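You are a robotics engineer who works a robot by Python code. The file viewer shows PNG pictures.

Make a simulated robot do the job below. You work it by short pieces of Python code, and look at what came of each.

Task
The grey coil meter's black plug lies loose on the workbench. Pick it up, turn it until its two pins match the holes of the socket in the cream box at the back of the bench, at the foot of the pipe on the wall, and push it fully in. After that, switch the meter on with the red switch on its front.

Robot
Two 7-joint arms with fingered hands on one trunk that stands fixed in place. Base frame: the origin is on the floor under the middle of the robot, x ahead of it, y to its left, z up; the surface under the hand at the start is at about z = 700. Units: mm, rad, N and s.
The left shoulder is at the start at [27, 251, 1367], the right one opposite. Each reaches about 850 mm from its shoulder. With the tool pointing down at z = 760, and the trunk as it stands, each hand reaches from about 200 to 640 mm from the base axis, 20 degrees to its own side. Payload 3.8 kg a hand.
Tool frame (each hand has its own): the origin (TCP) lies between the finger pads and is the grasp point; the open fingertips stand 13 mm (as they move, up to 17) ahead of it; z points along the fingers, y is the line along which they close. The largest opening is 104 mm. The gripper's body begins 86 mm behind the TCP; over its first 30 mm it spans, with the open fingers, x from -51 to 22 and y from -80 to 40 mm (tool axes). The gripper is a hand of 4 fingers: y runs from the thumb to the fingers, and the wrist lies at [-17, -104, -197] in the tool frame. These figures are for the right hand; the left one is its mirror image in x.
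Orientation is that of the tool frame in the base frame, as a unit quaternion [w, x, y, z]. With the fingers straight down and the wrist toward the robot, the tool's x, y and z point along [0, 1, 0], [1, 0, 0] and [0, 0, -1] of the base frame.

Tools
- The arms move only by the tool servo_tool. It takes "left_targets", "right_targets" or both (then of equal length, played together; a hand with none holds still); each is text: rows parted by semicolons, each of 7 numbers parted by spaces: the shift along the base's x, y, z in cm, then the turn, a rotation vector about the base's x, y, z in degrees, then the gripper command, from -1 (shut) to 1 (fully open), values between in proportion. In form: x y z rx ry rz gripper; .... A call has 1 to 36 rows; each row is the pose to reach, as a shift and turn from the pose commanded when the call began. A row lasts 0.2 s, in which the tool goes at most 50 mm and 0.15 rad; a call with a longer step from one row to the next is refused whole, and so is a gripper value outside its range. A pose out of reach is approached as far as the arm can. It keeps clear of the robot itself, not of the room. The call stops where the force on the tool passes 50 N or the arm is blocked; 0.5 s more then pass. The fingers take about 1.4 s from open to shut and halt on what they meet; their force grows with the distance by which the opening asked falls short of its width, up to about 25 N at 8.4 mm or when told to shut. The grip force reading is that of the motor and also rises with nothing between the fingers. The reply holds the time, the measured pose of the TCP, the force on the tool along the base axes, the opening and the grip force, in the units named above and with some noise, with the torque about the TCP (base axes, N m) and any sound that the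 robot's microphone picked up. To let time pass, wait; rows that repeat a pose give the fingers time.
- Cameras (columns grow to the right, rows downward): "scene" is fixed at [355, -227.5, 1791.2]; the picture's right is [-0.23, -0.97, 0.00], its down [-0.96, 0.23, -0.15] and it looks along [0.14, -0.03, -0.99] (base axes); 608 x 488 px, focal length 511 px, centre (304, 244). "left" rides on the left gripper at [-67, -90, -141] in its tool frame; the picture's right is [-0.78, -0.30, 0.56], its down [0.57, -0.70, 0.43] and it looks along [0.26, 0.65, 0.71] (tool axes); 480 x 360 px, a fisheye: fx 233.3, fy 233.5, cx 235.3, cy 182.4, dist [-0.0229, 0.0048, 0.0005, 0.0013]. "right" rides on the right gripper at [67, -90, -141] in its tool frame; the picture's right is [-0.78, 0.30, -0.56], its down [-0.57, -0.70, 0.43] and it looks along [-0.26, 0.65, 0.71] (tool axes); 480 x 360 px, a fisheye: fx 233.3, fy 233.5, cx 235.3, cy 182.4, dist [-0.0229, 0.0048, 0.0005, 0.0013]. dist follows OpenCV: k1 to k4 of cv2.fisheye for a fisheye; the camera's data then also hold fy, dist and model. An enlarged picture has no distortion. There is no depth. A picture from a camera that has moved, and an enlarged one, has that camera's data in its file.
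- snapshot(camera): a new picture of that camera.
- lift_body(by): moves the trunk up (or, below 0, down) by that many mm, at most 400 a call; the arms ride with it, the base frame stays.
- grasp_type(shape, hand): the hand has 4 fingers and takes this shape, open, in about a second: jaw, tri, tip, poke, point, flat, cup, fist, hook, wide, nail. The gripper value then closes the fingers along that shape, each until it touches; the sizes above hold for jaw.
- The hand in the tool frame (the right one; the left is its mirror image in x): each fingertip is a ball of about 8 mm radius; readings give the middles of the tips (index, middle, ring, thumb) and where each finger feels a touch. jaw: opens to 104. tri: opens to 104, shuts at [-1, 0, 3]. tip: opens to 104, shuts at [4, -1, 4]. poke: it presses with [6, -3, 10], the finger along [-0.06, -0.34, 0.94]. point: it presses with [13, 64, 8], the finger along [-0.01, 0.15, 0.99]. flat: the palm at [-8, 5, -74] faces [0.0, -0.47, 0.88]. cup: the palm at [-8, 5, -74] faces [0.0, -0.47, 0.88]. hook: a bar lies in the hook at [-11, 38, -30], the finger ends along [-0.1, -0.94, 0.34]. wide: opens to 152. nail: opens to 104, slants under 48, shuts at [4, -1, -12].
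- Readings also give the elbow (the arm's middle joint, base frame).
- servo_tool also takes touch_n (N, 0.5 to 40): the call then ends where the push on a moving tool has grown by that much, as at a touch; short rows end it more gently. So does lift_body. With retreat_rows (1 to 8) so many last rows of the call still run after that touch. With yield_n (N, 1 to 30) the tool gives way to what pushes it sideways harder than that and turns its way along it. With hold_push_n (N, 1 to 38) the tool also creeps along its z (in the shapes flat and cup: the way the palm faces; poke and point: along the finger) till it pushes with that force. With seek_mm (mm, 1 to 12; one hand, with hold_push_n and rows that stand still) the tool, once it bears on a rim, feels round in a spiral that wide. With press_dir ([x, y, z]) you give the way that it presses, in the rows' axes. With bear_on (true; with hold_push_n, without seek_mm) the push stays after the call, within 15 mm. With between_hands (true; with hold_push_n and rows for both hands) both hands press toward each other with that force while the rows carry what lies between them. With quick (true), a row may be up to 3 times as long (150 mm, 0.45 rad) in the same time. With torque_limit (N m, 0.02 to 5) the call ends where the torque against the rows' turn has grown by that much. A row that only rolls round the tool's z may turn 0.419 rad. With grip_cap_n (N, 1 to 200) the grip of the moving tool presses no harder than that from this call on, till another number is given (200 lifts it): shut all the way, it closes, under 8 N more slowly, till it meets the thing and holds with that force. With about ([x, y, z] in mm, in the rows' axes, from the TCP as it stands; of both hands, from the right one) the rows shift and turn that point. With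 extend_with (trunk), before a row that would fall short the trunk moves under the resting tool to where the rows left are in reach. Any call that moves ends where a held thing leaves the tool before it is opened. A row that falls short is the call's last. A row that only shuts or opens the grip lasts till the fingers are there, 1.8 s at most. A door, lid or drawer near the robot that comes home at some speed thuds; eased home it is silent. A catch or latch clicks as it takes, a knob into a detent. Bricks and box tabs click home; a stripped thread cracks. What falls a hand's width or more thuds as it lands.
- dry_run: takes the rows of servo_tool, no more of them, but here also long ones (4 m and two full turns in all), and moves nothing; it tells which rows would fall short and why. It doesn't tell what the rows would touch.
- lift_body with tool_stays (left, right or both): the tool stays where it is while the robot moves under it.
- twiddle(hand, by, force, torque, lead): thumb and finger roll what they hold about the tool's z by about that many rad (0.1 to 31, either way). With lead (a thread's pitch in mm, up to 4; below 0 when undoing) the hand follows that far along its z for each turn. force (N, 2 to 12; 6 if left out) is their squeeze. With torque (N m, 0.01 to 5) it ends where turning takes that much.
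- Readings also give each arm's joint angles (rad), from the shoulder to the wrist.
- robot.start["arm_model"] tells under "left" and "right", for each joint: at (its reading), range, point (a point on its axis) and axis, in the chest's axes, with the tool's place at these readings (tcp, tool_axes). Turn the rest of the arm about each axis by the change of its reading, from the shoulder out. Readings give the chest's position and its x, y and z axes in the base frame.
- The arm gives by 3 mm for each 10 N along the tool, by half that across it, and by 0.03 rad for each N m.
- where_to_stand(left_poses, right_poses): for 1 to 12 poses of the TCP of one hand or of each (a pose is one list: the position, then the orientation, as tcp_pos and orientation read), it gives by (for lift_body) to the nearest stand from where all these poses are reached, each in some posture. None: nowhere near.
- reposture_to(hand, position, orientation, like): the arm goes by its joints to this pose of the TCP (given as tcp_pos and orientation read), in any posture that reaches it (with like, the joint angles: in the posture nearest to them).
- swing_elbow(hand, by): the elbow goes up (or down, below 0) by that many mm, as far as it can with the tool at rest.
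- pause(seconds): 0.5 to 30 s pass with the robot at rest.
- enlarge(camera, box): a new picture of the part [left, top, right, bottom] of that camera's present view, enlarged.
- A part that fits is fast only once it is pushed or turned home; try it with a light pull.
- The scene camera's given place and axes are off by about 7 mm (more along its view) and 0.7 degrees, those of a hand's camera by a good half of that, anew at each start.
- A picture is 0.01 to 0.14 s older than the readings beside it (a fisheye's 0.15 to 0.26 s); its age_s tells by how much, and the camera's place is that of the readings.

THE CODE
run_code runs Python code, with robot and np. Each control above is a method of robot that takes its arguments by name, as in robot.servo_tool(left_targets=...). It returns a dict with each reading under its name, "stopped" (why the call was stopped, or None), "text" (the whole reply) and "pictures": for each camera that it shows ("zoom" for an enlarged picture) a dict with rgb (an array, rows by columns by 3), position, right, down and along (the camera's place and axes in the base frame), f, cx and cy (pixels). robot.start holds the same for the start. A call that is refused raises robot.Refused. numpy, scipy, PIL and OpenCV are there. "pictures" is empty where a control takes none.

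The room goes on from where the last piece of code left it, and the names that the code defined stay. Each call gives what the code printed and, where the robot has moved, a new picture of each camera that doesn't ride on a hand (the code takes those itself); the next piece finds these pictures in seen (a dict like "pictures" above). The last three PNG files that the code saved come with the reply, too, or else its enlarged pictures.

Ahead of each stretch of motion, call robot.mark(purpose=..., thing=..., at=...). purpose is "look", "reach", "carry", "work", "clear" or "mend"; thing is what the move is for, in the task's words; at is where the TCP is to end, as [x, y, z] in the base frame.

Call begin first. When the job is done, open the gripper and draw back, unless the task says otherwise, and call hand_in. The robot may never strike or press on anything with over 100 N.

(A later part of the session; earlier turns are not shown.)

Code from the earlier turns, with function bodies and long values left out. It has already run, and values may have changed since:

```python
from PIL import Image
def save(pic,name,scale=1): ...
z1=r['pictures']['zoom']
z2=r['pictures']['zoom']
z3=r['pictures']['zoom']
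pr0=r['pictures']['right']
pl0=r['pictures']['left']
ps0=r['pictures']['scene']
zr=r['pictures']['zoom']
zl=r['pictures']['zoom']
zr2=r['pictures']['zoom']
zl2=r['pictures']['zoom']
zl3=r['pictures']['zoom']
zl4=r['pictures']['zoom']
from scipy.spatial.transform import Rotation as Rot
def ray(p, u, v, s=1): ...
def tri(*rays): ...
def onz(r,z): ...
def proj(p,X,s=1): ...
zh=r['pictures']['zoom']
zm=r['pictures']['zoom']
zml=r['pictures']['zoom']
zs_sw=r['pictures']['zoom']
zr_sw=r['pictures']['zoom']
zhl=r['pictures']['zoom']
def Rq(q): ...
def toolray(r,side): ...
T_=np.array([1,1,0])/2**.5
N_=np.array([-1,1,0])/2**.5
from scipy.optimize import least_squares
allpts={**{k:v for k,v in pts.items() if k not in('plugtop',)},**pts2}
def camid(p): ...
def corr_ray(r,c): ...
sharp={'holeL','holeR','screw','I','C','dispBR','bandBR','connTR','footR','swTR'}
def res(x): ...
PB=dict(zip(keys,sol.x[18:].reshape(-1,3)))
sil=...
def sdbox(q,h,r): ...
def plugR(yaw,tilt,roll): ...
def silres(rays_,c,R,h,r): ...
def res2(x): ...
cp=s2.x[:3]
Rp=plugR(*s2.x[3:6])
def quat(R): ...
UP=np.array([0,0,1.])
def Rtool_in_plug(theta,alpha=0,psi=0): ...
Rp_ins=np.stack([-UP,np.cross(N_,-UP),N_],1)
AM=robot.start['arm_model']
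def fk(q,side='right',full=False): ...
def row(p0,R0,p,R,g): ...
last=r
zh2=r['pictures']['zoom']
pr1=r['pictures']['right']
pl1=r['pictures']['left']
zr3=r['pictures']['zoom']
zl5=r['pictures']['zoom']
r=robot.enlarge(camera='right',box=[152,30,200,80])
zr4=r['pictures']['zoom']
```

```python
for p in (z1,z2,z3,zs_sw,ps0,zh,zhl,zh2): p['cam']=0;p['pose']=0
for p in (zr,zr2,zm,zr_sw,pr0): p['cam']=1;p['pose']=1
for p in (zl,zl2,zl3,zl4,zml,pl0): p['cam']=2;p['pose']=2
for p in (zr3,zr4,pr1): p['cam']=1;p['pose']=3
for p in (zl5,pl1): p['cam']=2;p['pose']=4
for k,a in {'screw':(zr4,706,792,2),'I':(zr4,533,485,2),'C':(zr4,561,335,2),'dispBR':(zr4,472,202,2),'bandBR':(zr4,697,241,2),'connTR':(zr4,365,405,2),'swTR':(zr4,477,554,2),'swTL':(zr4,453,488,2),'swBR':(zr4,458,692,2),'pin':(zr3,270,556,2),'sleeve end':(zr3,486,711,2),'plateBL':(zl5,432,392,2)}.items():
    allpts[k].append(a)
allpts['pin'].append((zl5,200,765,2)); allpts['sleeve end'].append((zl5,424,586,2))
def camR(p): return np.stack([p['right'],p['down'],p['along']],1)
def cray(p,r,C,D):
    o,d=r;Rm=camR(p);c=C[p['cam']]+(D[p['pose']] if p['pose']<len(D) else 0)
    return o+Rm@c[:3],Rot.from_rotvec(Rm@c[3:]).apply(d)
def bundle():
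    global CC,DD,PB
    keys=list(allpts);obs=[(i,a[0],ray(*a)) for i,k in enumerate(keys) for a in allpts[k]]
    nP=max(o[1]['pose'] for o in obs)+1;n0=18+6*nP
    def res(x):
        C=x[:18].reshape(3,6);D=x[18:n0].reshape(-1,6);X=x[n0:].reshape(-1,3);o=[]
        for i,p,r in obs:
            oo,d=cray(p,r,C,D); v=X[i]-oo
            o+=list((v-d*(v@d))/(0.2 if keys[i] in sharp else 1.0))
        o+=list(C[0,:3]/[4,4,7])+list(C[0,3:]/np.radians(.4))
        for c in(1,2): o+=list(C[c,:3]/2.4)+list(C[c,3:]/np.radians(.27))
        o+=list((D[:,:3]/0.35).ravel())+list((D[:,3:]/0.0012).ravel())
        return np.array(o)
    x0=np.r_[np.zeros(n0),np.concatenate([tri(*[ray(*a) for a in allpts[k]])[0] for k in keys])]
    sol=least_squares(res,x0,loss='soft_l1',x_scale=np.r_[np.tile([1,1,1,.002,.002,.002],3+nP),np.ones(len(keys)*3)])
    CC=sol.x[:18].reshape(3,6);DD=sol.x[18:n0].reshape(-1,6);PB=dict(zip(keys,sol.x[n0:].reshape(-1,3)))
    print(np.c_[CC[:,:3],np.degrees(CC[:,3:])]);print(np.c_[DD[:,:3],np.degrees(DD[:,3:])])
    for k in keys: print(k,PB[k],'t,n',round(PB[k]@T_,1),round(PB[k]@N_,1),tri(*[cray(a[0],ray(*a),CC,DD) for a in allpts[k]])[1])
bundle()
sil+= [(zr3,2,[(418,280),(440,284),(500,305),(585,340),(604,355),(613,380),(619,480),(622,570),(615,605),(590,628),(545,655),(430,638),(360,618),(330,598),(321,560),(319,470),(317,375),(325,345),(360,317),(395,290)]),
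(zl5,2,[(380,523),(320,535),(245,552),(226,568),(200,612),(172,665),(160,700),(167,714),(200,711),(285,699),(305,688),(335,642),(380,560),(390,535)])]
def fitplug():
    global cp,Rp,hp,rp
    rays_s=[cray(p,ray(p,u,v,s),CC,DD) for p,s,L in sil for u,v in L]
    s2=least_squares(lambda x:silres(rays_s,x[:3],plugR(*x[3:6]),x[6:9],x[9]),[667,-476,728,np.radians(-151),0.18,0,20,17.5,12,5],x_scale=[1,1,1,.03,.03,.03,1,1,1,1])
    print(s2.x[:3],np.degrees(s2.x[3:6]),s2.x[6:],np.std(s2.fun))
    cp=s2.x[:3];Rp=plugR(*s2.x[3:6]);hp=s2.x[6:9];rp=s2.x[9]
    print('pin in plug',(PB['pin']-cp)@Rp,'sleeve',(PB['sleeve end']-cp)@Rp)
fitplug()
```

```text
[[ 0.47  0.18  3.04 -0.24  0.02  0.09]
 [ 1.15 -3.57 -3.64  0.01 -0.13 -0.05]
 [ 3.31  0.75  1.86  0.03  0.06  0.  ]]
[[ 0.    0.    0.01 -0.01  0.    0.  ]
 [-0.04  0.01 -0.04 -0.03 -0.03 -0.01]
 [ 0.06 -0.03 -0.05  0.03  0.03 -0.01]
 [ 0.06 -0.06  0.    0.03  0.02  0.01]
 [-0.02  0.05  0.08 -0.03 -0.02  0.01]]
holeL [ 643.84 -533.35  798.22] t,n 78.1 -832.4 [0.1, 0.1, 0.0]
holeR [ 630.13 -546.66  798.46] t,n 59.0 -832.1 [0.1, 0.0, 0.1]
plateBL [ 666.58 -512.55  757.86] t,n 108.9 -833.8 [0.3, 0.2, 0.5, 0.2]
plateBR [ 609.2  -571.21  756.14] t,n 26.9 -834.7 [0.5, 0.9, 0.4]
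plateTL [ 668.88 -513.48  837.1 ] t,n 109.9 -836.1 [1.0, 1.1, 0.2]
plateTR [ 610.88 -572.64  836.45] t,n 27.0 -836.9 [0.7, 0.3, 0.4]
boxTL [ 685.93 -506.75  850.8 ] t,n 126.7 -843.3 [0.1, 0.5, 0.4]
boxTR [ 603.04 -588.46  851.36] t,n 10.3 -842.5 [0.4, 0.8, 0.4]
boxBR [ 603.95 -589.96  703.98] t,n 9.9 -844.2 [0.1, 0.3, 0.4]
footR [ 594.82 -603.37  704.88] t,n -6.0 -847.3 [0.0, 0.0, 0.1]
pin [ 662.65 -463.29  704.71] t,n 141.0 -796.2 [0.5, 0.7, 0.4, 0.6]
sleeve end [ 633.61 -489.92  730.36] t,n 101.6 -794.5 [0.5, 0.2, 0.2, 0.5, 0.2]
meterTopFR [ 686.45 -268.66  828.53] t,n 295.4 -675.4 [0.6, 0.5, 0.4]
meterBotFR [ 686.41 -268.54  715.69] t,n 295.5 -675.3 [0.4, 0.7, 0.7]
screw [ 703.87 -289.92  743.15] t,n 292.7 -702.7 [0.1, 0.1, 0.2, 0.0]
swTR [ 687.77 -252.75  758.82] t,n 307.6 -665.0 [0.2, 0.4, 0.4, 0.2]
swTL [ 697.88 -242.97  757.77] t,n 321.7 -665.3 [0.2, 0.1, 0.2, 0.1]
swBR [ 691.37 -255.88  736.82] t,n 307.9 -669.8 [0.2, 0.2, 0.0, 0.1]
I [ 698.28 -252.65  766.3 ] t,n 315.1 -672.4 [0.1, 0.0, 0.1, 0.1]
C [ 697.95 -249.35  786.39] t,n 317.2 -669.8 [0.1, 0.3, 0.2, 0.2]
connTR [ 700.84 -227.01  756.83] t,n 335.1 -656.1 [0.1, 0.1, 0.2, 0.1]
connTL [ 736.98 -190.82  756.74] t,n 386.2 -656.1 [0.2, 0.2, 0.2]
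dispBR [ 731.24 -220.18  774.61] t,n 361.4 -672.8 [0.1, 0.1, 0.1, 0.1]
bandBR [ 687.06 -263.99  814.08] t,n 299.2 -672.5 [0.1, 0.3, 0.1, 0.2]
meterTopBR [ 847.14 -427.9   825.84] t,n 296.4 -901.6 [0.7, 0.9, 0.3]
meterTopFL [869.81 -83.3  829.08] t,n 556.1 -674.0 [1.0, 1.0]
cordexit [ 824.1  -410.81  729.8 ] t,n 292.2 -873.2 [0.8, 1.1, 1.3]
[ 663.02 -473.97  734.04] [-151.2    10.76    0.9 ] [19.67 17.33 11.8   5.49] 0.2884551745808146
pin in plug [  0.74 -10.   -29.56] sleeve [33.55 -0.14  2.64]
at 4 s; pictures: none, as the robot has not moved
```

```python
B=np.stack([T_,N_,UP],1)
def obstacles():
    d=np.r_[(PB['holeL']+PB['holeR'])/2@B]-[68.5,-832.2,798.3]
    m=PB['I']@B-[315.1,-672.4,766.3]
    O={'box':([8,-920,600],[129,-842.5,852],4,d),'plate':([26,-846,756],[111,-832.5,839],2,d),'pipe':([59,-890,850],[78,-870,1500],9,d),
    'meter':([292.5,-904,600],[560,-672.4,829],4,m),'conn':([334,-675,730],[388,-655,758],1,m),'knobs':([392,-675,735],[540,-650,765],1,m),'bench':([-900,-950,500],[1500,-301,704],1,d),'wall':([-900,-1100,500],[1500,-930,2000],1,d)}
    return {k:((np.array(a)+b)/2+dd,(np.array(b)-a)/2.,r) for k,(a,b,r,dd) in O.items()}
def caps(a,b,ra,rb,n=6): return [np.r_[np.array(a)*(1-s)+np.array(b)*s,ra*(1-s)+rb*s] for s in np.linspace(0,1,n)]
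def handmodel(w):
    y=w/2+8; tip=np.array([6+6*(y-8)/50,y,3.5]);M=np.array([5,24,-68.]);v=tip-M;L=np.linalg.norm(v);u=v/L
    A=np.arccos(min(1,(45**2+L*L-38**2)/(2*45*L)));e=np.array([0,u[2],-u[1]]);PIP=M+45*(np.cos(A)*u+np.sin(A)*e);DIP=PIP+(tip-PIP)*.7+e*2
    th=np.array([2,-y,2.5])
    return {'index':np.array(caps(tip,DIP,8,9.5,3)+caps(DIP,PIP,9.5,11)+caps(PIP,M,11,12)),
    'thumb':np.array(caps(th,[6,-y-12,-25],8,11)+caps([6,-y-12,-25],[5,-40,-85],13,22)),
    'tuck':np.array(caps([-11,15,-21],[-12,28,-68],11,13)+caps([-11,15,-21],[-11,-8,-27],11,9)+caps([-32,10,-30],[-37,25,-72],11,13)+caps([-32,10,-30],[-30,-10,-38],11,9)),
    'palm':np.array(caps([5,24,-72],[-5,-45,-125],15,28)+caps([-36,24,-76],[-25,-45,-125],15,28)),
    'wrist':np.array(caps([-17,-60,-140],[-17,-104,-197],43,50)),
    'cam':np.array(caps([71,-100,-152],[20,-80,-160],27,12))}
def clearance(p,R,w,O=None,model=None):
    O=O or obstacles();out={}
    for k,s in (model or handmodel(w)).items():
        X=(s[:,:3]@R.T+p)@B
        out[k]=min((round(float((sdbox(X-c,h,r)-s[:,3]).min()),1),n) for n,(c,h,r) in O.items())
    return out
def grasp_pose(th,al,ps,off=(0,0,0)):
    Rt=Rtool_in_plug(th,al,ps); pt=np.array(off)-Rt@np.array([5,0,3.])
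    return pt,Rt
for th in (20,30,40,45):
  for al,ps in ((0,0),(7,0),(0,8),(7,8)):
    pt,Rt=grasp_pose(th,al,ps,(-2,-2,1))
    c=clearance(cp+Rp@pt,Rp@Rt,44)
    hm=handmodel(35)['tuck'];tk=(sdbox(hm[:,:3]@Rt.T+pt,hp,rp)-hm[:,3]).min()
    print(th,al,ps,{k:v[0] for k,v in c.items()},c['cam'][1],'tuck-plug %.1f'%tk, 'y',(Rp@Rt)[:,1])
```

```text
20 0 0 {'index': -10.5, 'thumb': 23.8, 'tuck': 1.1, 'palm': 1.1, 'wrist': 64.9, 'cam': 37.4} meter tuck-plug 6.2 y [ 0.48 -0.88  0.02]
20 7 0 {'index': -10.3, 'thumb': 20.2, 'tuck': 8.2, 'palm': 11.7, 'wrist': 78.5, 'cam': 23.6} meter tuck-plug 7.8 y [ 0.45 -0.88  0.13]
20 0 8 {'index': -3.7, 'thumb': 23.1, 'tuck': -0.1, 'palm': -1.2, 'wrist': 66.8, 'cam': 42.4} meter tuck-plug 6.3 y [ 0.59 -0.8   0.04]
20 7 8 {'index': -3.4, 'thumb': 19.5, 'tuck': 10.2, 'palm': 9.5, 'wrist': 80.1, 'cam': 28.0} meter tuck-plug 7.9 y [ 0.57 -0.81  0.16]
30 0 0 {'index': -6.2, 'thumb': 24.3, 'tuck': -0.3, 'palm': -0.8, 'wrist': 66.9, 'cam': 9.6} meter tuck-plug 7.0 y [ 0.48 -0.88  0.02]
30 7 0 {'index': -5.8, 'thumb': 20.7, 'tuck': 10.3, 'palm': 10.0, 'wrist': 65.1, 'cam': -4.0} meter tuck-plug 8.6 y [ 0.45 -0.88  0.13]
30 0 8 {'index': -0.5, 'thumb': 23.6, 'tuck': 0.9, 'palm': 1.0, 'wrist': 71.3, 'cam': 13.4} meter tuck-plug 7.0 y [ 0.59 -0.8   0.04]
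30 7 8 {'index': -0.0, 'thumb': 20.0, 'tuck': 11.2, 'palm': 11.4, 'wrist': 70.3, 'cam': -0.4} meter tuck-plug 8.6 y [ 0.57 -0.81  0.16]
40 0 0 {'index': -4.1, 'thumb': 24.8, 'tuck': 4.7, 'palm': 3.7, 'wrist': 51.5, 'cam': -18.5} meter tuck-plug 6.9 y [ 0.48 -0.88  0.02]
40 7 0 {'index': -3.7, 'thumb': 21.2, 'tuck': 14.4, 'palm': 14.5, 'wrist': 37.8, 'cam': -31.6} meter tuck-plug 8.5 y [ 0.45 -0.88  0.13]
40 0 8 {'index': 0.8, 'thumb': 24.0, 'tuck': 7.2, 'palm': 6.9, 'wrist': 55.9, 'cam': -15.4} meter tuck-plug 6.9 y [ 0.59 -0.8   0.04]
40 7 8 {'index': 0.9, 'thumb': 20.5, 'tuck': 17.6, 'palm': 17.6, 'wrist': 40.6, 'cam': -23.1} meter tuck-plug 8.4 y [ 0.57 -0.81  0.16]
45 0 0 {'index': -3.4, 'thumb': 25.0, 'tuck': 5.3, 'palm': 5.2, 'wrist': 37.7, 'cam': -31.2} meter tuck-plug 6.5 y [ 0.48 -0.88  0.02]
45 7 0 {'index': -3.2, 'thumb': 21.3, 'tuck': 15.3, 'palm': 15.2, 'wrist': 24.0, 'cam': -39.2} meter tuck-plug 8.1 y [ 0.45 -0.88  0.13]
45 0 8 {'index': 1.2, 'thumb': 24.2, 'tuck': 9.6, 'palm': 10.1, 'wrist': 41.3, 'cam': -26.3} meter tuck-plug 6.5 y [ 0.59 -0.8   0.04]
45 7 8 {'index': 1.3, 'thumb': 20.6, 'tuck': 19.4, 'palm': 19.8, 'wrist': 25.5, 'cam': -30.9} meter tuck-plug 8.0 y [ 0.57 -0.81  0.16]
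at 4 s; pictures: none, as the robot has not moved
```

```python
from scipy.spatial.transform import Slerp
from scipy.interpolate import PchipInterpolator
def pose(side='right',r=None):
    r=r or last; return np.array(r[side+'_tcp_pos'],float),Rq(r[side+'_orientation'])
def ease(n):
    s=np.arange(1,n+1)/n; return 0.25*s+0.75*(0.5-0.5*np.cos(np.pi*s))
def path(p0,R0,wps,n,g0=None):
    # wps: list of (s,p,R,g), s in (0,1]
    ss=[0]+[w[0] for w in wps];Pi=PchipInterpolator(ss,np.array([p0]+[w[1] for w in wps]))
    Ri=PchipInterpolator(ss,np.array([np.zeros(3)]+[Rot.from_matrix(w[2]@R0.T).as_rotvec() for w in wps]))
    gs=[wps[0][3] if g0 is None else g0]+[w[3] for w in wps]
    return [(Pi(s),Rot.from_rotvec(Ri(s)).as_matrix()@R0,float(np.interp(s,ss,gs))) for s in np.clip(ease(n),0,1)]
def rows(p0,R0,L): return '; '.join(row(p0,R0,*a) for a in L)
def gval(w): return 2*w/104-1
def show(r,side='right'):
    print('stopped:',r['stopped']);print('\n'.join(l for l in r['text'].split('\n') if not l.startswith('left_' if side=='right' else 'right_')))
pt,Rt=grasp_pose(27,4,11,(-2,-2,1));pg=cp+Rp@pt;Rg=Rp@Rt
print(pg,clearance(pg,Rg,44))
p0,R0=pose();pl,Rl=pose('left')
pm=pg+N_*45+UP*85
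Lr=path(p0,R0,[(1,pm,Rg,gval(46))],14,g0=1)
Ll=path(pl,Rl,[(1,pl+[0,50,140],Rot.from_euler('y',-25,degrees=True).as_matrix()@Rl,1)],14)
for a in Lr[5::2]: print(a[0],min(clearance(a[0],a[1],52*(a[2]+1)).items(),key=lambda kv:kv[1]))
print(robot.dry_run(right_targets=rows(p0,R0,Lr),left_targets=rows(pl,Rl,Ll))['text'])
```

```text
[ 660.26 -473.37  739.68] {'index': (1.2, 'box'), 'thumb': (21.1, 'bench'), 'tuck': (5.6, 'plate'), 'palm': (5.6, 'plate'), 'wrist': (79.4, 'plate'), 'cam': (16.4, 'meter')}
[ 484.46 -447.83  842.97] ('index', (122.0, 'plate'))
[ 532.98 -445.72  836.81] ('index', (87.6, 'plate'))
[ 577.53 -443.77  831.15] ('index', (57.1, 'plate'))
[ 611.   -442.31  826.9 ] ('index', (39.8, 'plate'))
[ 628.44 -441.55  824.68] ('index', (33.0, 'box'))
left hand would fall short: row 2, 3, 4, 5, 6, 7, 8, 9, 10, 11, 12, 13, 14 (row 2: the arm would meet the robot's body; short by 6.0 mm and 0.017 rad; another posture of the arm reaches the last pose; with extend_with the robot looks for a place from which the rows are in reach)
left fingertips at the last pose, as now bent (base frame): [[494.0, 28.0, 994.0], [495.0, 51.0, 993.0], [493.0, 75.0, 997.0], [382.0, 40.0, 952.0]]
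right fingertips at the last pose, as now bent (base frame): [[672.0, -480.0, 825.0], [623.0, -433.0, 866.0], [609.0, -439.0, 881.0], [590.0, -395.0, 816.0]]
at 4 s; pictures: scene
```

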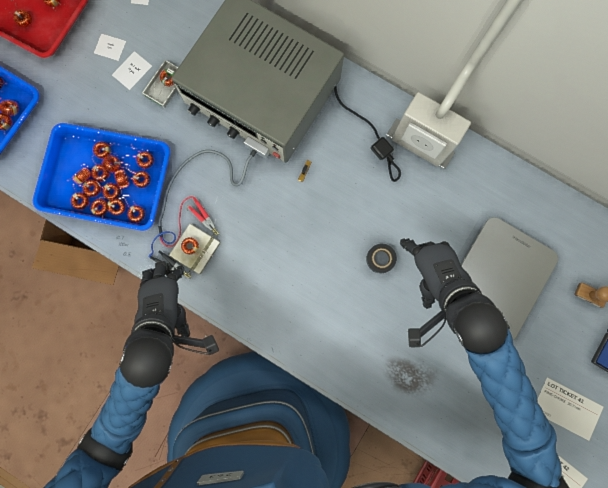

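```python
for d,pitch in (([0,200,0],0),([30,200,50],-15),([60,160,120],-25),([100,100,140],-30),([100,50,140],-35),([60,250,100],-25)):
    Ll=path(pl,Rl,[(1,pl+d,Rot.from_euler('y',pitch,degrees=True).as_matrix()@Rl,1)],14)
    print(d,pitch,robot.dry_run(left_targets=rows(pl,Rl,Ll))['text'].split('\n')[0])
```

```text
[0, 200, 0] 0 every row is in reach
[30, 200, 50] -15 every row is in reach
[60, 160, 120] -25 every row is in reach
[100, 100, 140] -30 every row is in reach
[100, 50, 140] -35 every row is in reach
[60, 250, 100] -25 every row is in reach
at 4 s; pictures: scene
```

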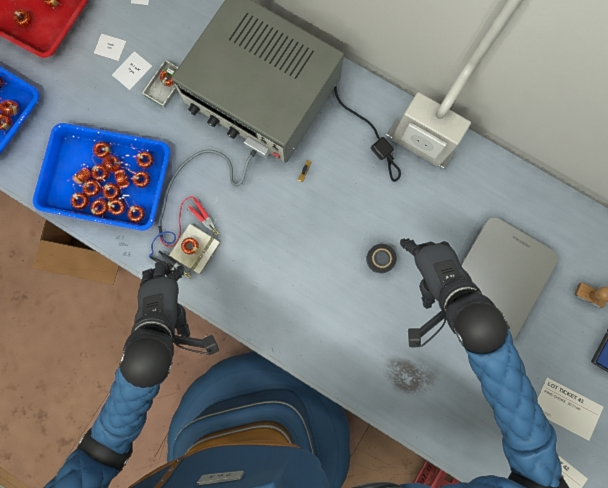

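```python
Ll=path(pl,Rl,[(1,pl+[60,160,120],Rot.from_euler('y',-25,degrees=True).as_matrix()@Rl,1)],14)
robot.mark(purpose='reach',thing="the coil meter's black plug",at=[float(a) for a in pg])
r=robot.servo_tool(right_targets=rows(p0,R0,Lr),left_targets=rows(pl,Rl,Ll));last=r;print(r['text'])
if not r['stopped']:
    r=robot.lift_body(by=-120,tool_stays='right');last=r;print(r['text'])
r=robot.snapshot(camera='right'); pr2=r['pictures']['right']; save(pr2,'b.png',2)
r=robot.enlarge(camera='scene',box=[300,90,460,220]); zh3=r['pictures']['zoom']; save(zh3,'a.png',2)
```

```text
t: 8.5
left_tcp_pos: [496.5, 151.8, 955.3]
left_orientation: [0.13, 0.697, 0.693, 0.128]
left_wrist_force: [0.9, -0.8, -0.6]
left_torque: [0.04, 0.0, -0.02]
left_opening: 103.7
left_gripper_force: 0.1
left_shape: jaw
left_fingertips: [[-12.9, 58.5, 2.3], [11.0, 60.4, 4.3], [35.3, 60.2, 0.2], [-0.1, -60.7, 1.1]]
left_joint angles: [0.641, 0.227, -0.471, 2.477, -0.058, -1.902, 0.497]
left_elbow: [247.8, 310.7, 844.8]
right_tcp_pos: [626.5, -442.9, 823.9]
right_orientation: [0.107, 0.934, 0.317, -0.125]
right_wrist_force: [0.5, 0.4, 0.5]
right_torque: [-0.01, 0.0, 0.02]
right_opening: 45.7
right_gripper_force: 0.1
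right_shape: tip
right_fingertips: [[9.6, 29.6, 4.0], [-11.0, -2.5, -45.9], [-30.1, -7.0, -53.9], [0.8, -32.0, 3.0]]
right_joint angles: [0.974, 0.557, -0.6, 1.375, -0.016, -1.798, 0.979]
right_elbow: [300.9, -407.1, 939.1]
left joints allow a turn about the tool's z of: [4.538, -0.698]
right joints allow a turn about the tool's z of: [1.047, -2.094]
trunk travel left (down, up): [-267.0, 489.0]
chest position: [60.9, -0.5, 1120.2]
chest axes: [[0.9872, 0.0001, -0.1595], [0.0, 1.0, 0.0004], [0.1595, -0.0004, 0.9872]]
t: 10.2
left_tcp_pos: [504.0, 150.8, 872.0]
left_orientation: [0.119, 0.696, 0.698, 0.117]
left_wrist_force: [-0.1, 0.6, -0.1]
left_torque: [0.02, -0.01, 0.03]
left_opening: 103.7
left_gripper_force: 0.1
left_shape: jaw
left_fingertips: [[-12.9, 58.5, 2.3], [11.0, 60.4, 4.3], [35.3, 60.2, 0.2], [-0.1, -60.7, 1.1]]
left_joint angles: [0.67, 0.22, -0.492, 2.515, -0.086, -1.937, 0.503]
left_elbow: [264.2, 305.2, 767.4]
right_tcp_pos: [627.8, -443.4, 826.8]
right_orientation: [0.108, 0.934, 0.316, -0.123]
right_wrist_force: [0.1, -0.2, 0.3]
right_torque: [0.0, 0.04, -0.02]
right_opening: 45.7
right_gripper_force: 0.1
right_shape: tip
right_fingertips: [[9.6, 29.6, 4.0], [-11.0, -2.5, -45.9], [-30.1, -7.0, -53.9], [0.8, -32.0, 3.0]]
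right_joint angles: [1.091, 0.625, -0.557, 1.571, 0.03, -1.988, 0.902]
right_elbow: [327.7, -426.5, 885.9]
right hand out of reach, approached as far as the arm can: row 1
trunk travel left (down, up): [-197.0, 559.0]
chest position: [87.5, -0.4, 1049.6]
chest axes: [[0.9735, 0.0001, -0.2285], [0.0, 1.0, 0.0004], [0.2285, -0.0004, 0.9735]]
at 10 s; pictures: scene, b.png, a.png
```

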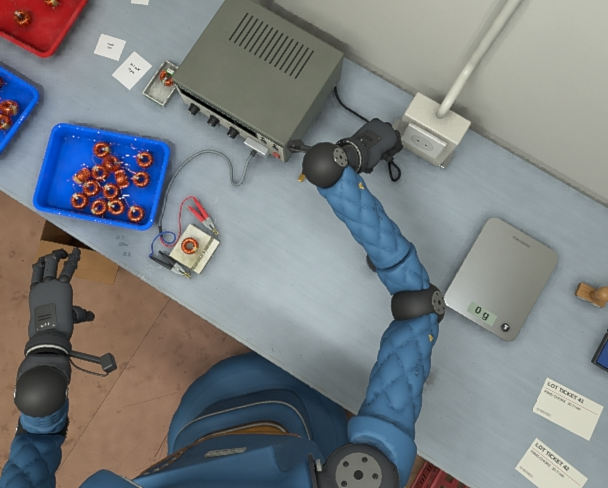

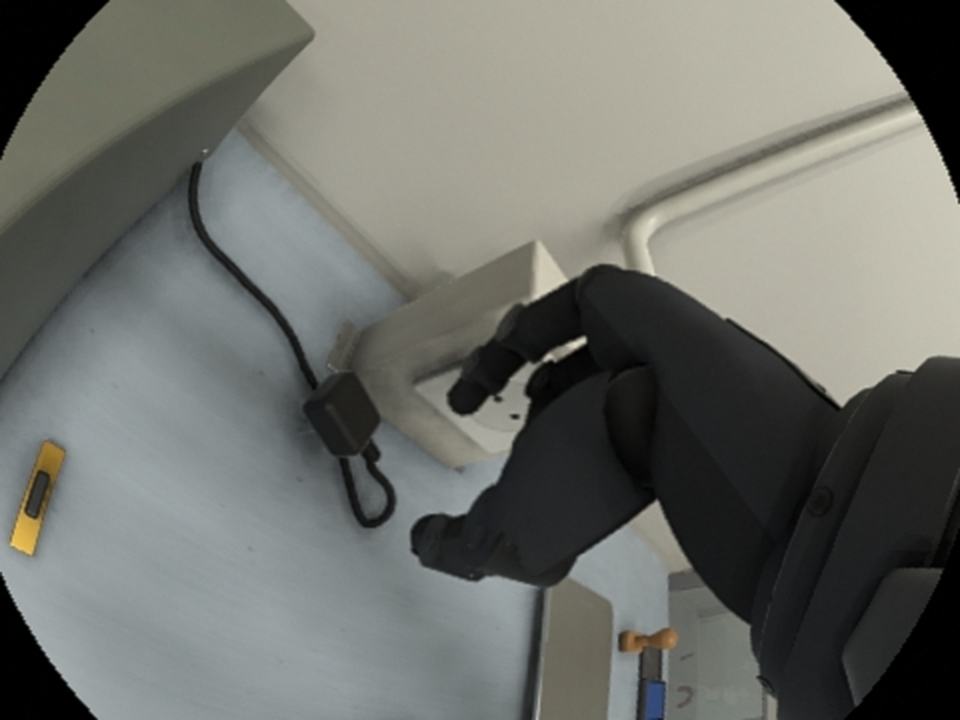

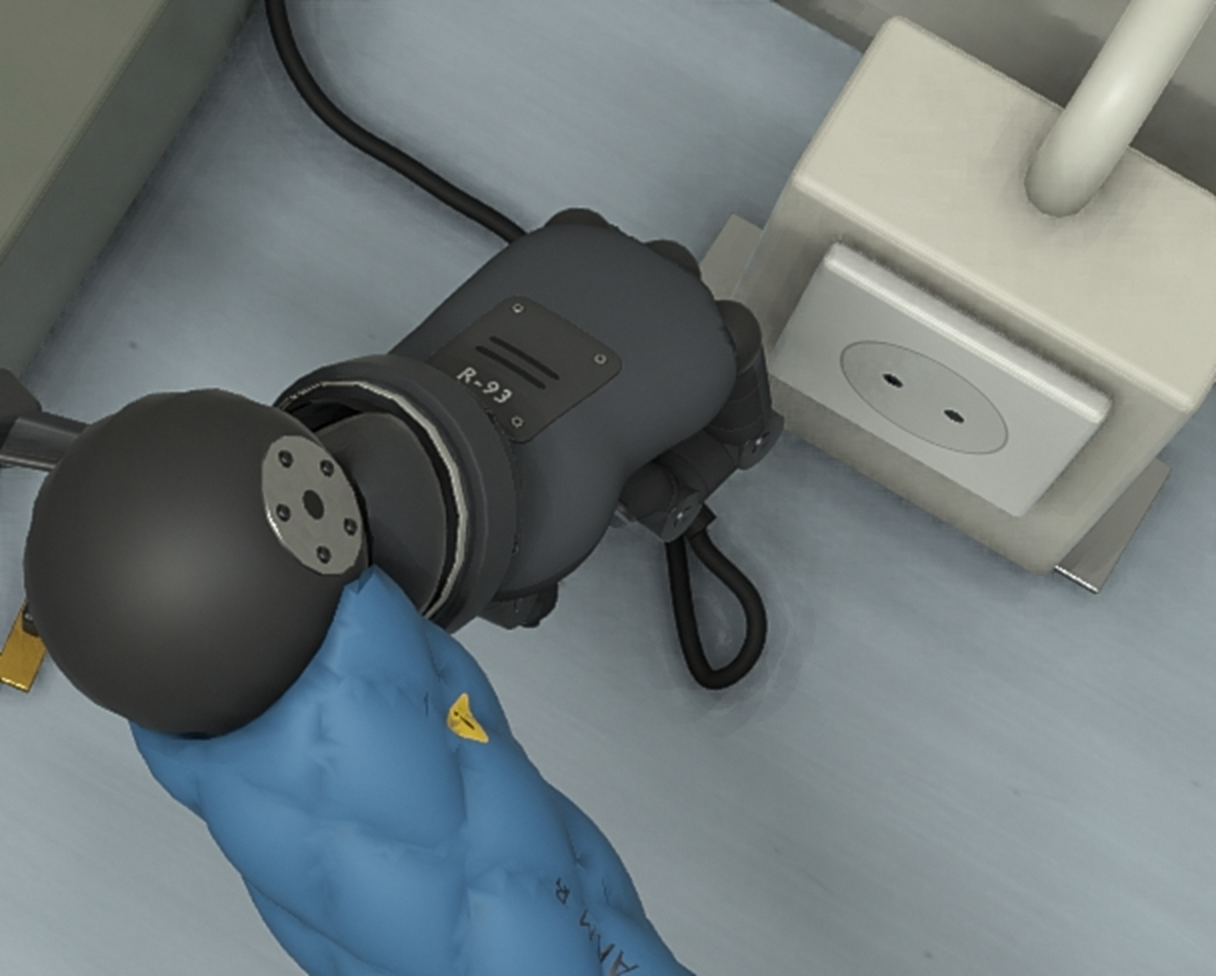

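```python
def bright(pic,name,s=2,g=0.6):
    a=(pic['rgb']/255.)**g; Image.fromarray((a*255).astype(np.uint8)).resize((int(a.shape[1]*s),int(a.shape[0]*s)),Image.LANCZOS).save(name)
r=robot.enlarge(camera='right',box=[140,155,215,240]); zr5=r['pictures']['zoom']; bright(zr5,'a.png',2,.8)
r=robot.enlarge(camera='right',box=[200,130,310,240]); zr6=r['pictures']['zoom']; bright(zr6,'b.png')
r=robot.enlarge(camera='right',box=[195,230,275,310]); zr7=r['pictures']['zoom']; bright(zr7,'c.png')
r6=last
```

```text
at 10 s; pictures: a.png, b.png, c.png
```

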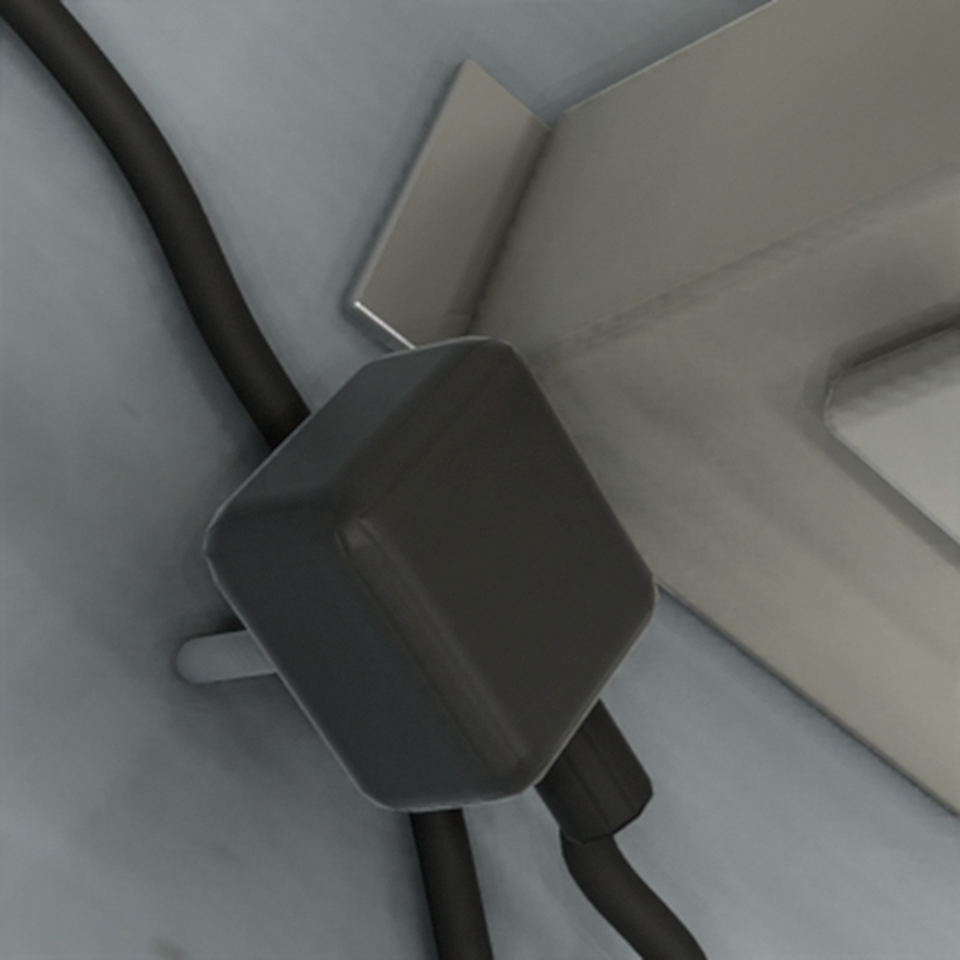

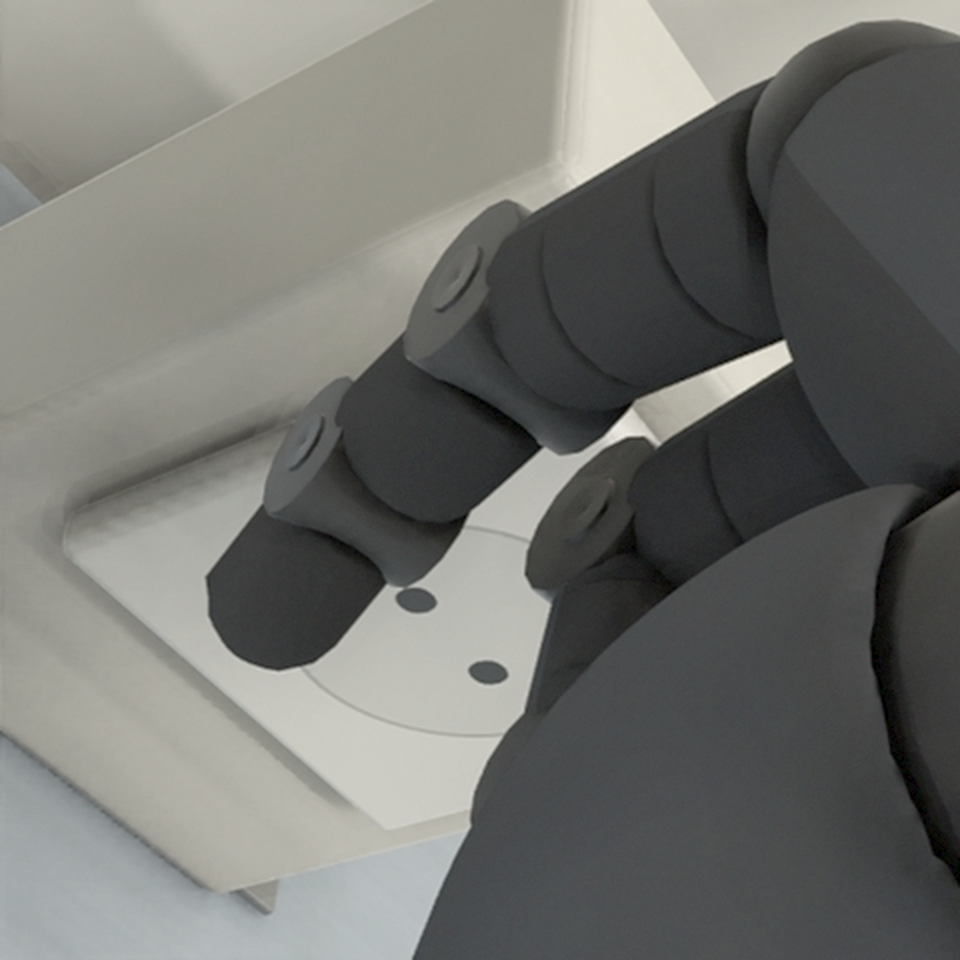

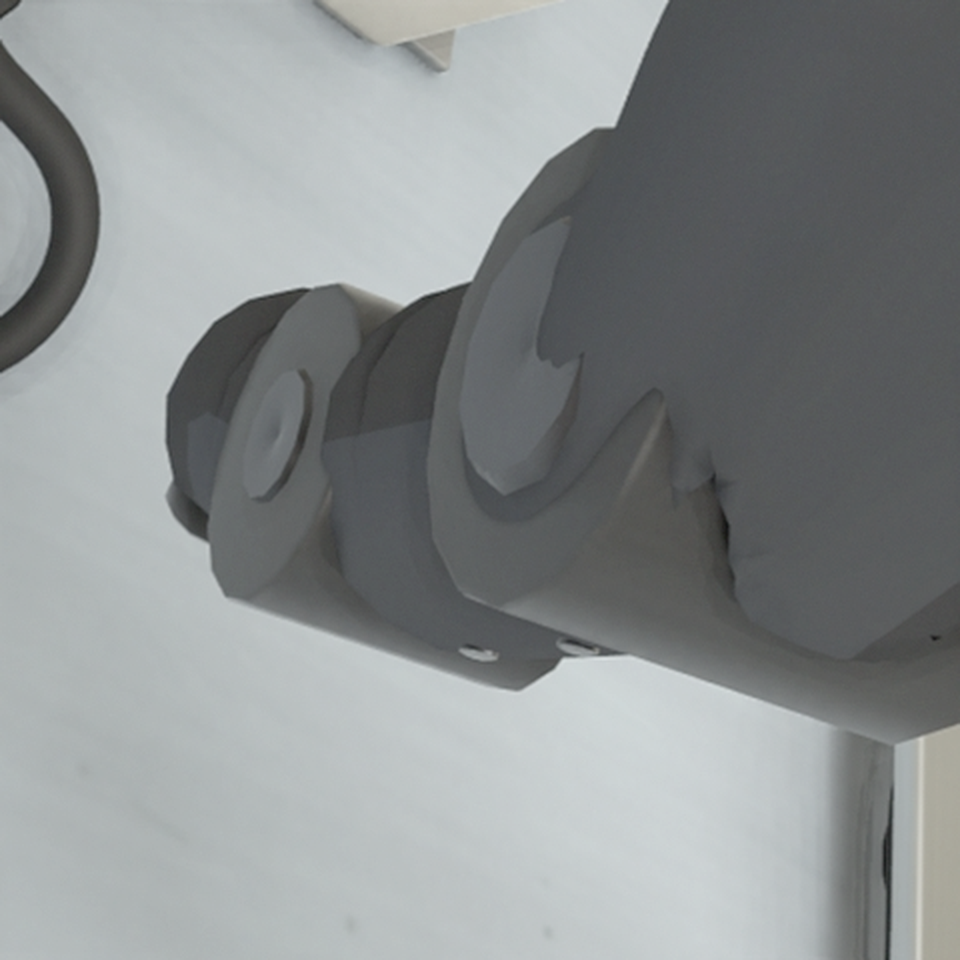

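```python
for p in (zr5,zr6,zr7,pr2): p['cam']=1;p['pose']=5
zh3['cam']=0;zh3['pose']=0
allpts['holeL']+= [(zr6,416.5,600,2),(zh3,892,380,2)];allpts['holeR']+=[(zr6,488,672,2),(zh3,954,416,2)]
allpts['footR'].append((zr7,443,70,2));allpts['pin'].append((zr5,192,661,2))
allpts['footL']=[(zr5,355,304,2),(z2,316,103,1),(zr2,619,375,2)];sharp.add('footL')
allpts['footL2']=[(zr5,469,60,2),(zh3,735,214,2),(zl3,345,198,2)];sharp.add('footL2')
bundle()
sil.append((zr5,2,[(460,338),(490,338),(512,347),(560,425),(610,505),(652,578),(655,605),(600,698),(545,772),(520,794),(470,803),(400,808),(375,800),(340,760),(280,675),(240,615),(208,565),(205,540),(230,498),(300,425),(350,375),(390,352)]))
fitplug()
pT,RT=pose('right',r6)
def toolpt(p,u,v,x=None,near=None,pT_=None,RT_=None,s=2):
    o,d=cray(p,ray(p,u,v,s),CC,DD[:0]);o=RT.T@(o-pT);d=RT.T@d
    return o+d*(x-o[0])/d[0] if x is not None else o+d*((np.array(near)-o)@d)
print('tip',toolpt(zr6,277,608,near=[9.6,29.6,4]))
for x in (16,18,20): print(x,'PIP',toolpt(zr6,456,276,x),'DIP',toolpt(zr6,302,440,x),'tIP',toolpt(zr7,277,433,x-5),'mPIP',toolpt(zr6,590,506,x-20))
```

```text
[[ 1.55  1.49  2.21 -0.   -0.06 -0.01]
 [ 1.62 -3.44 -1.9   0.23 -0.03 -0.07]
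 [ 2.35  0.06  5.25  0.16  0.06 -0.06]]
[[ 0.01  0.01  0.01 -0.   -0.   -0.  ]
 [-0.06  0.   -0.11 -0.03 -0.05  0.02]
 [ 0.08 -0.03 -0.05  0.05  0.04 -0.  ]
 [ 0.06 -0.05  0.08  0.02  0.02  0.02]
 [-0.04  0.04  0.1  -0.03 -0.03 -0.  ]
 [ 0.03  0.01 -0.    0.03  0.01 -0.06]]
holeL [ 648.08 -534.09  796.94] t,n 80.6 -835.9 [0.1, 0.1, 0.0, 0.1, 0.1]
holeR [ 634.56 -547.64  796.79] t,n 61.5 -835.9 [0.2, 0.1, 0.1, 0.1, 0.1]
plateBL [ 671.03 -513.26  756.45] t,n 111.6 -837.4 [0.3, 0.3, 0.5, 0.2]
plateBR [ 613.59 -572.23  754.47] t,n 29.2 -838.5 [0.5, 0.9, 0.4]
plateTL [ 673.15 -514.2   835.83] t,n 112.4 -839.6 [1.0, 1.1, 0.1]
plateTR [ 615.08 -573.71  834.92] t,n 29.3 -840.6 [0.7, 0.3, 0.4]
boxTL [ 690.2  -507.45  849.62] t,n 129.2 -846.9 [0.1, 0.6, 0.5]
boxTR [ 607.18 -589.62  849.83] t,n 12.4 -846.3 [0.5, 0.7, 0.4]
boxBR [ 608.47 -590.99  702.29] t,n 12.4 -848.1 [0.3, 0.3, 0.6]
footR [ 599.32 -604.47  703.03] t,n -3.6 -851.2 [0.2, 0.1, 0.2, 0.2]
pin [ 667.68 -464.2   702.67] t,n 143.9 -800.4 [0.5, 0.5, 0.2, 0.7, 0.3]
sleeve end [ 638.09 -490.76  728.7 ] t,n 104.2 -798.2 [0.3, 0.3, 0.2, 0.1, 0.2]
meterTopFR [ 690.25 -268.48  827.68] t,n 298.2 -677.9 [0.6, 0.5, 0.3]
meterBotFR [ 690.5  -268.43  714.78] t,n 298.4 -678.1 [0.4, 0.6, 0.7]
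screw [ 708.   -289.85  742.23] t,n 295.7 -705.6 [0.1, 0.1, 0.2, 0.1]
swTR [ 691.71 -252.57  757.94] t,n 310.5 -667.7 [0.2, 0.4, 0.4, 0.2]
swTL [ 701.81 -242.76  756.96] t,n 324.6 -667.9 [0.2, 0.1, 0.2, 0.1]
swBR [ 695.41 -255.72  735.87] t,n 310.9 -672.6 [0.1, 0.2, 0.1, 0.2]
I [ 702.21 -252.46  765.49] t,n 318.0 -675.1 [0.1, 0.0, 0.1, 0.1]
C [ 701.79 -249.14  785.67] t,n 320.1 -672.4 [0.1, 0.3, 0.2, 0.2]
connTR [ 704.74 -226.75  756.06] t,n 338.0 -658.7 [0.1, 0.1, 0.1, 0.1]
connTL [ 740.81 -190.48  756.26] t,n 389.1 -658.5 [0.3, 0.2, 0.3]
dispBR [ 735.07 -219.87  774.07] t,n 364.3 -675.2 [0.1, 0.1, 0.0, 0.1]
bandBR [ 690.83 -263.81  813.34] t,n 301.9 -675.0 [0.1, 0.3, 0.2, 0.3]
meterTopBR [ 851.7  -428.11  825.32] t,n 299.5 -905.0 [0.7, 0.8, 0.5]
meterTopFL [873.73 -82.34 829.11] t,n 559.6 -676.0 [1.1, 1.1]
cordexit [ 828.74 -410.95  729.32] t,n 295.4 -876.6 [0.9, 1.2, 1.7]
footL [ 704.69 -499.33  703.84] t,n 145.2 -851.4 [0.2, 0.1, 0.0]
footL2 [ 736.3  -530.75  703.52] t,n 145.3 -895.9 [0.1, 0.3, 0.4]
[ 667.71 -474.73  732.32] [-150.99   11.08    0.74] [19.77 17.37 11.89  5.49] 0.3005626042189694
pin in plug [  0.71  -9.61 -29.94] sleeve [33.75 -0.31  2.93]
tip [10.1  28.11  5.36]
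16 PIP [ 16.    55.85 -20.76] DIP [16.   46.15  2.21] tIP [ 11.   -40.7  -15.61] mPIP [ -4.    36.68 -24.91]
18 PIP [ 18.    50.33 -25.46] DIP [18.   41.   -3.36] tIP [ 13.   -42.37 -20.08] mPIP [ -2.    33.21 -28.2 ]
20 PIP [ 20.    44.82 -30.16] DIP [20.   35.86 -8.94] tIP [ 15.   -44.04 -24.55] mPIP [  0.    29.75 -31.48]
at 10 s; pictures: none, as the robot has not moved
```

```python
def handmodel(w):
    y=w/2+7.5; tip=np.array([7.5+4.5*(y-8)/50,y-.5,4]);M=np.array([8,23,-68.]);v=tip-M;L=np.linalg.norm(v);u=v/L
    A=np.arccos(min(1,(44.3**2+L*L-38**2)/(2*44.3*L)));e=np.array([0,u[2],-u[1]]);PIP=M+44.3*(np.cos(A)*u+np.sin(A)*e);DIP=PIP+(tip-PIP)*.62+e*1.5
    th=np.array([1,-y-1,3])
    return {'index':np.array(caps(tip,DIP,8,9.5,3)+caps(DIP,PIP,9.5,11)+caps(PIP,M,11,12)),
    'thumb':np.array(caps(th,[4,-y-12,-22],8,11)+caps([4,-y-12,-22],[5,-40,-85],13,22)),
    'tuck':np.array(caps([-11,29,-31],[-12,28,-72],11,13)+caps([-11,29,-31],[-11,5,-30],11,9)+caps([-32,22,-36],[-37,25,-74],11,13)+caps([-32,22,-36],[-30,0,-40],11,9)),
    'palm':np.array(caps([5,24,-72],[-5,-45,-125],15,28)+caps([-36,24,-76],[-25,-45,-125],15,28)),
    'wrist':np.array(caps([-17,-60,-140],[-17,-104,-197],43,52)),
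    'cam':np.array(caps([71,-100,-152],[20,-80,-160],27,12))}
lim=np.array(AM['right']['range'])
def ik(p,R,q0,r=None,dz=0,elbow_z=None):
    r=r or last;Rc=np.array(r['chest axes']).T;pc=np.array(r['chest position'])+[-.45*dz,0,dz]
    Rc=Rot.from_euler('y',-dz*0.0011).as_matrix()@Rc
    def f(q):
        t,Rr,pj,_=fk(q,full=True);e=Rc@pj[3]+pc
        return np.r_[Rc@t+pc-p,200*Rot.from_matrix(Rc@Rr@R.T).as_rotvec(),0.3*(q-q0),0 if elbow_z is None else 0.05*(e[2]-elbow_z)]
    s=least_squares(f,np.clip(q0,lim[:,0]+1e-3,lim[:,1]-1e-3),bounds=(lim[:,0],lim[:,1]))
    t,Rr,pj,_=fk(s.x,full=True)
    return s.x,round(float(np.linalg.norm(s.fun[:6])),1),Rc@pj[3]+pc,Rc@pj[5]+pc
q0=np.array(last['right_joint angles']);H=(PB['holeL']+PB['holeR'])/2
for th,al,ps in ((27,4,11),(27,4,6),(25,6,8),(30,3,6)):
    pt,Rt=grasp_pose(th,al,ps,(-1,-2,1));pg=cp+Rp@pt;Rg=Rp@Rt
    print(th,al,ps,clearance(pg,Rg,44))
    print('  grasp',*ik(pg,Rg,q0))
    for d in (45,12):
        pi=H+N_*d+Rp_ins@pt;Ri=Rp_ins@Rt
        print('  ins',d,*ik(pi,Ri,q0), {k:v[0] for k,v in clearance(pi,Ri,35).items()})
    print('  ins elbow up',*ik(pi,Ri,q0,elbow_z=1000))
```

```text
27 4 11 {'index': (2.6, 'box'), 'thumb': (20.5, 'bench'), 'tuck': (5.2, 'plate'), 'palm': (5.0, 'plate'), 'wrist': (78.7, 'plate'), 'cam': (18.2, 'meter')}
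  grasp [ 1.06  0.57 -0.58  1.25  0.   -1.67  0.95] 0.0 [ 327.33 -411.15  872.98] [ 616.89 -350.63  917.23]
  ins 45 [ 0.83  0.46 -0.51  1.41 -0.73 -2.01  2.59] 0.0 [ 291.94 -381.    814.52] [ 574.62 -289.13  847.88] {'index': 37.2, 'thumb': 38.4, 'tuck': 73.5, 'palm': 84.2, 'wrist': 66.0, 'cam': 95.1}
  ins 12 [ 0.9   0.47 -0.53  1.27 -0.68 -1.92  2.63] 0.0 [ 307.84 -382.93  829.7 ] [ 597.95 -312.47  847.88] {'index': 4.2, 'thumb': 5.4, 'tuck': 41.2, 'palm': 66.2, 'wrist': 50.9, 'cam': 95.1}
  ins elbow up [ 1.01  0.59 -0.8   1.27 -0.41 -2.01  2.79] 0.8 [ 316.11 -411.81  859.82] [ 598.14 -312.94  847.73]
27 4 6 {'index': (-0.9, 'box'), 'thumb': (21.0, 'bench'), 'tuck': (5.0, 'plate'), 'palm': (4.6, 'plate'), 'wrist': (76.5, 'box'), 'cam': (14.2, 'meter')}
  grasp [ 1.09  0.54 -0.58  1.19 -0.01 -1.7   1.  ] 0.0 [ 336.27 -402.45  876.92] [ 627.66 -350.13  919.53]
  ins 45 [ 0.81  0.45 -0.46  1.45 -0.71 -1.99  2.63] 0.0 [ 288.76 -379.66  811.2 ] [ 571.   -292.28  857.8 ] {'index': 37.3, 'thumb': 38.3, 'tuck': 71.4, 'palm': 82.1, 'wrist': 72.2, 'cam': 109.3}
  ins 12 [ 0.88  0.46 -0.47  1.31 -0.67 -1.91  2.66] 0.0 [ 304.39 -381.68  825.71] [ 594.33 -315.62  857.8 ] {'index': 4.3, 'thumb': 5.3, 'tuck': 41.2, 'palm': 66.4, 'wrist': 57.9, 'cam': 109.3}
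  ins elbow up [ 1.02  0.63 -0.82  1.31 -0.32 -2.01  2.87] 1.0 [ 314.36 -420.87  866.14] [ 594.43 -316.23  857.57]
25 6 8 {'index': (0.2, 'box'), 'thumb': (19.6, 'bench'), 'tuck': (5.7, 'plate'), 'palm': (7.5, 'plate'), 'wrist': (80.2, 'plate'), 'cam': (17.4, 'meter')}
  grasp [ 1.05  0.57 -0.57  1.26 -0.02 -1.68  1.02] 0.0 [ 326.21 -409.88  870.34] [ 615.44 -348.32  915.27]
  ins 45 [ 0.83  0.45 -0.5   1.39 -0.74 -2.01  2.66] 0.0 [ 294.02 -376.57  813.73] [ 577.88 -288.5   847.35] {'index': 38.2, 'thumb': 37.3, 'tuck': 70.5, 'palm': 79.9, 'wrist': 62.6, 'cam': 98.6}
  ins 12 [ 0.91  0.46 -0.52  1.25 -0.69 -1.93  2.7 ] 0.0 [ 310.28 -378.95  829.59] [ 601.21 -311.84  847.35] {'index': 5.2, 'thumb': 4.3, 'tuck': 41.3, 'palm': 67.9, 'wrist': 47.6, 'cam': 98.6}
  ins elbow up [ 1.01  0.58 -0.79  1.25 -0.42 -2.01  2.85] 0.8 [ 318.15 -407.56  858.48] [ 601.44 -312.29  847.19]
30 3 6 {'index': (-0.2, 'box'), 'thumb': (21.7, 'bench'), 'tuck': (4.6, 'box'), 'palm': (4.2, 'plate'), 'wrist': (75.6, 'box'), 'cam': (7.5, 'meter')}
  grasp [ 1.13  0.52 -0.6   1.13 -0.02 -1.72  0.96] 0.0 [ 344.56 -395.81  882.81] [ 637.42 -347.42  919.56]
  ins 45 [ 0.81  0.45 -0.43  1.47 -0.69 -2.    2.57] 0.0 [ 289.24 -379.74  811.62] [ 570.68 -295.28  867.47] {'index': 36.7, 'thumb': 39.0, 'tuck': 74.1, 'palm': 86.8, 'wrist': 76.0, 'cam': 114.0}
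  ins 12 [ 0.88  0.46 -0.44  1.33 -0.64 -1.91  2.61] 0.0 [ 304.67 -382.24  826.31] [ 594.01 -318.61  867.47] {'index': 3.7, 'thumb': 6.0, 'tuck': 41.1, 'palm': 64.2, 'wrist': 62.6, 'cam': 114.0}
  ins elbow up [ 1.02  0.63 -0.79  1.33 -0.3  -2.01  2.82] 1.1 [ 313.26 -422.19  866.12] [ 594.09 -319.26  867.21]
at 10 s; pictures: none, as the robot has not moved
```

```python
def grasp_pose(th,al,ps,off=(0,0,0)):
    Rt=Rtool_in_plug(th,al,ps); pt=np.array(off)-Rt@np.array([4.8,-1.2,3.7])
    return pt,Rt
O=obstacles();res_=[]
for th in (24,26,28,30):
  for al in (2,4,6):
    for ps in (4,6,8,10):
      pt,Rt=grasp_pose(th,al,ps,(-1,-3,1));c1=clearance(cp+Rp@pt,Rp@Rt,45.7,O)
      pt2,_=grasp_pose(th,al,ps,(-1,-.5,1));c2=clearance(cp+Rp@pt2,Rp@Rt,36,O)
      res_.append((th,al,ps,c1['index'][0],c2['index'][0],min(c2['tuck'][0],c2['palm'][0]),c1['cam'][0]))
for a in res_:
    if a[3]>0 and a[5]>2 and a[6]>9: print(a)
```

```text
(24, 6, 8, 0.1, -0.5, 3.7, 20.3)
(24, 6, 10, 1.6, 1.0, 4.4, 21.9)
(26, 6, 8, 0.7, 0.2, 4.3, 14.6)
(26, 6, 10, 2.1, 1.7, 4.3, 16.2)
(28, 4, 8, 0.9, 0.6, 2.7, 12.7)
(28, 4, 10, 2.3, 2.0, 2.8, 14.3)
(28, 6, 10, 2.4, 2.2, 4.3, 10.5)
at 10 s; pictures: none, as the robot has not moved
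```

```python
TH,AL,PS=27,5,10
pt,Rt=grasp_pose(TH,AL,PS,(-2,-3,1));pg=cp+Rp@pt;Rg=Rp@Rt
p0,R0=pose();pre=pg+UP*21+N_*1
g=gval(46)
Lr=path(p0,R0,[(.6,pre+UP*16+N_*12,Rg,g),(1,pre,Rg,g)],9)
O=obstacles()
def plugclear(p,R,w):
    return {k:round(float((sdbox((s[:,:3]@R.T+p-cp)@Rp,hp,rp)-s[:,3]).min()),1) for k,s in handmodel(w).items() if k in('index','thumb','tuck')}
for a in Lr+[(pg+UP*10,Rg),(pg,Rg)]: print(a[0],{k:v[0] for k,v in clearance(a[0],a[1],45.7,O).items()},plugclear(a[0],a[1],45.7))
print(robot.dry_run(right_targets=rows(p0,R0,Lr+[(pg,Rg,g)]))['text'])
```

```text
[ 630.92 -445.58  821.24] {'index': 32.9, 'thumb': 100.0, 'tuck': 46.1, 'palm': 69.0, 'wrist': 137.7, 'cam': 86.0} {'index': 65.8, 'thumb': 86.4, 'tuck': 103.2}
[ 636.36 -449.42  811.51] {'index': 26.8, 'thumb': 93.8, 'tuck': 37.5, 'palm': 59.5, 'wrist': 130.3, 'cam': 75.8} {'index': 55.6, 'thumb': 74.7, 'tuck': 92.9}
[ 643.14 -454.29  799.38] {'index': 20.0, 'thumb': 81.7, 'tuck': 28.9, 'palm': 48.4, 'wrist': 121.5, 'cam': 63.6} {'index': 43.0, 'thumb': 60.1, 'tuck': 80.0}
[ 649.95 -459.43  787.11] {'index': 13.8, 'thumb': 69.4, 'tuck': 22.1, 'palm': 38.8, 'wrist': 113.1, 'cam': 52.1} {'index': 30.3, 'thumb': 45.4, 'tuck': 66.9}
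[ 655.56 -464.07  776.84] {'index': 9.4, 'thumb': 59.1, 'tuck': 16.6, 'palm': 28.4, 'wrist': 104.4, 'cam': 42.8} {'index': 19.7, 'thumb': 33.1, 'tuck': 56.0}
[ 659.64 -467.81  769.24] {'index': 6.8, 'thumb': 51.5, 'tuck': 12.9, 'palm': 19.9, 'wrist': 96.7, 'cam': 36.3} {'index': 12.9, 'thumb': 24.0, 'tuck': 48.2}
[ 662.48 -470.56  763.93] {'index': 5.1, 'thumb': 46.2, 'tuck': 10.2, 'palm': 14.1, 'wrist': 91.3, 'cam': 31.9} {'index': 9.3, 'thumb': 17.6, 'tuck': 42.7}
[ 664.03 -472.28  760.95] {'index': 3.9, 'thumb': 43.2, 'tuck': 7.9, 'palm': 10.8, 'wrist': 88.2, 'cam': 29.6} {'index': 8.0, 'thumb': 14.0, 'tuck': 39.6}
[ 664.66 -473.11  759.7 ] {'index': 3.4, 'thumb': 41.9, 'tuck': 6.9, 'palm': 9.4, 'wrist': 86.8, 'cam': 28.7} {'index': 7.7, 'thumb': 12.4, 'tuck': 38.4}
[ 665.37 -473.82  748.7 ] {'index': 2.9, 'thumb': 30.9, 'tuck': 5.9, 'palm': 6.7, 'wrist': 82.8, 'cam': 20.7} {'index': 2.4, 'thumb': 7.2, 'tuck': 27.5}
[ 665.37 -473.82  738.7 ] {'index': 2.9, 'thumb': 20.9, 'tuck': 5.9, 'palm': 6.7, 'wrist': 80.7, 'cam': 14.6} {'index': 1.6, 'thumb': 6.9, 'tuck': 17.7}
every row is in reach
right fingertips at the last pose, as now bent (base frame): [[690.0, -492.0, 734.0], [662.0, -464.0, 783.0], [646.0, -469.0, 795.0], [645.0, -449.0, 729.0]]
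at 10 s; pictures: scene
```

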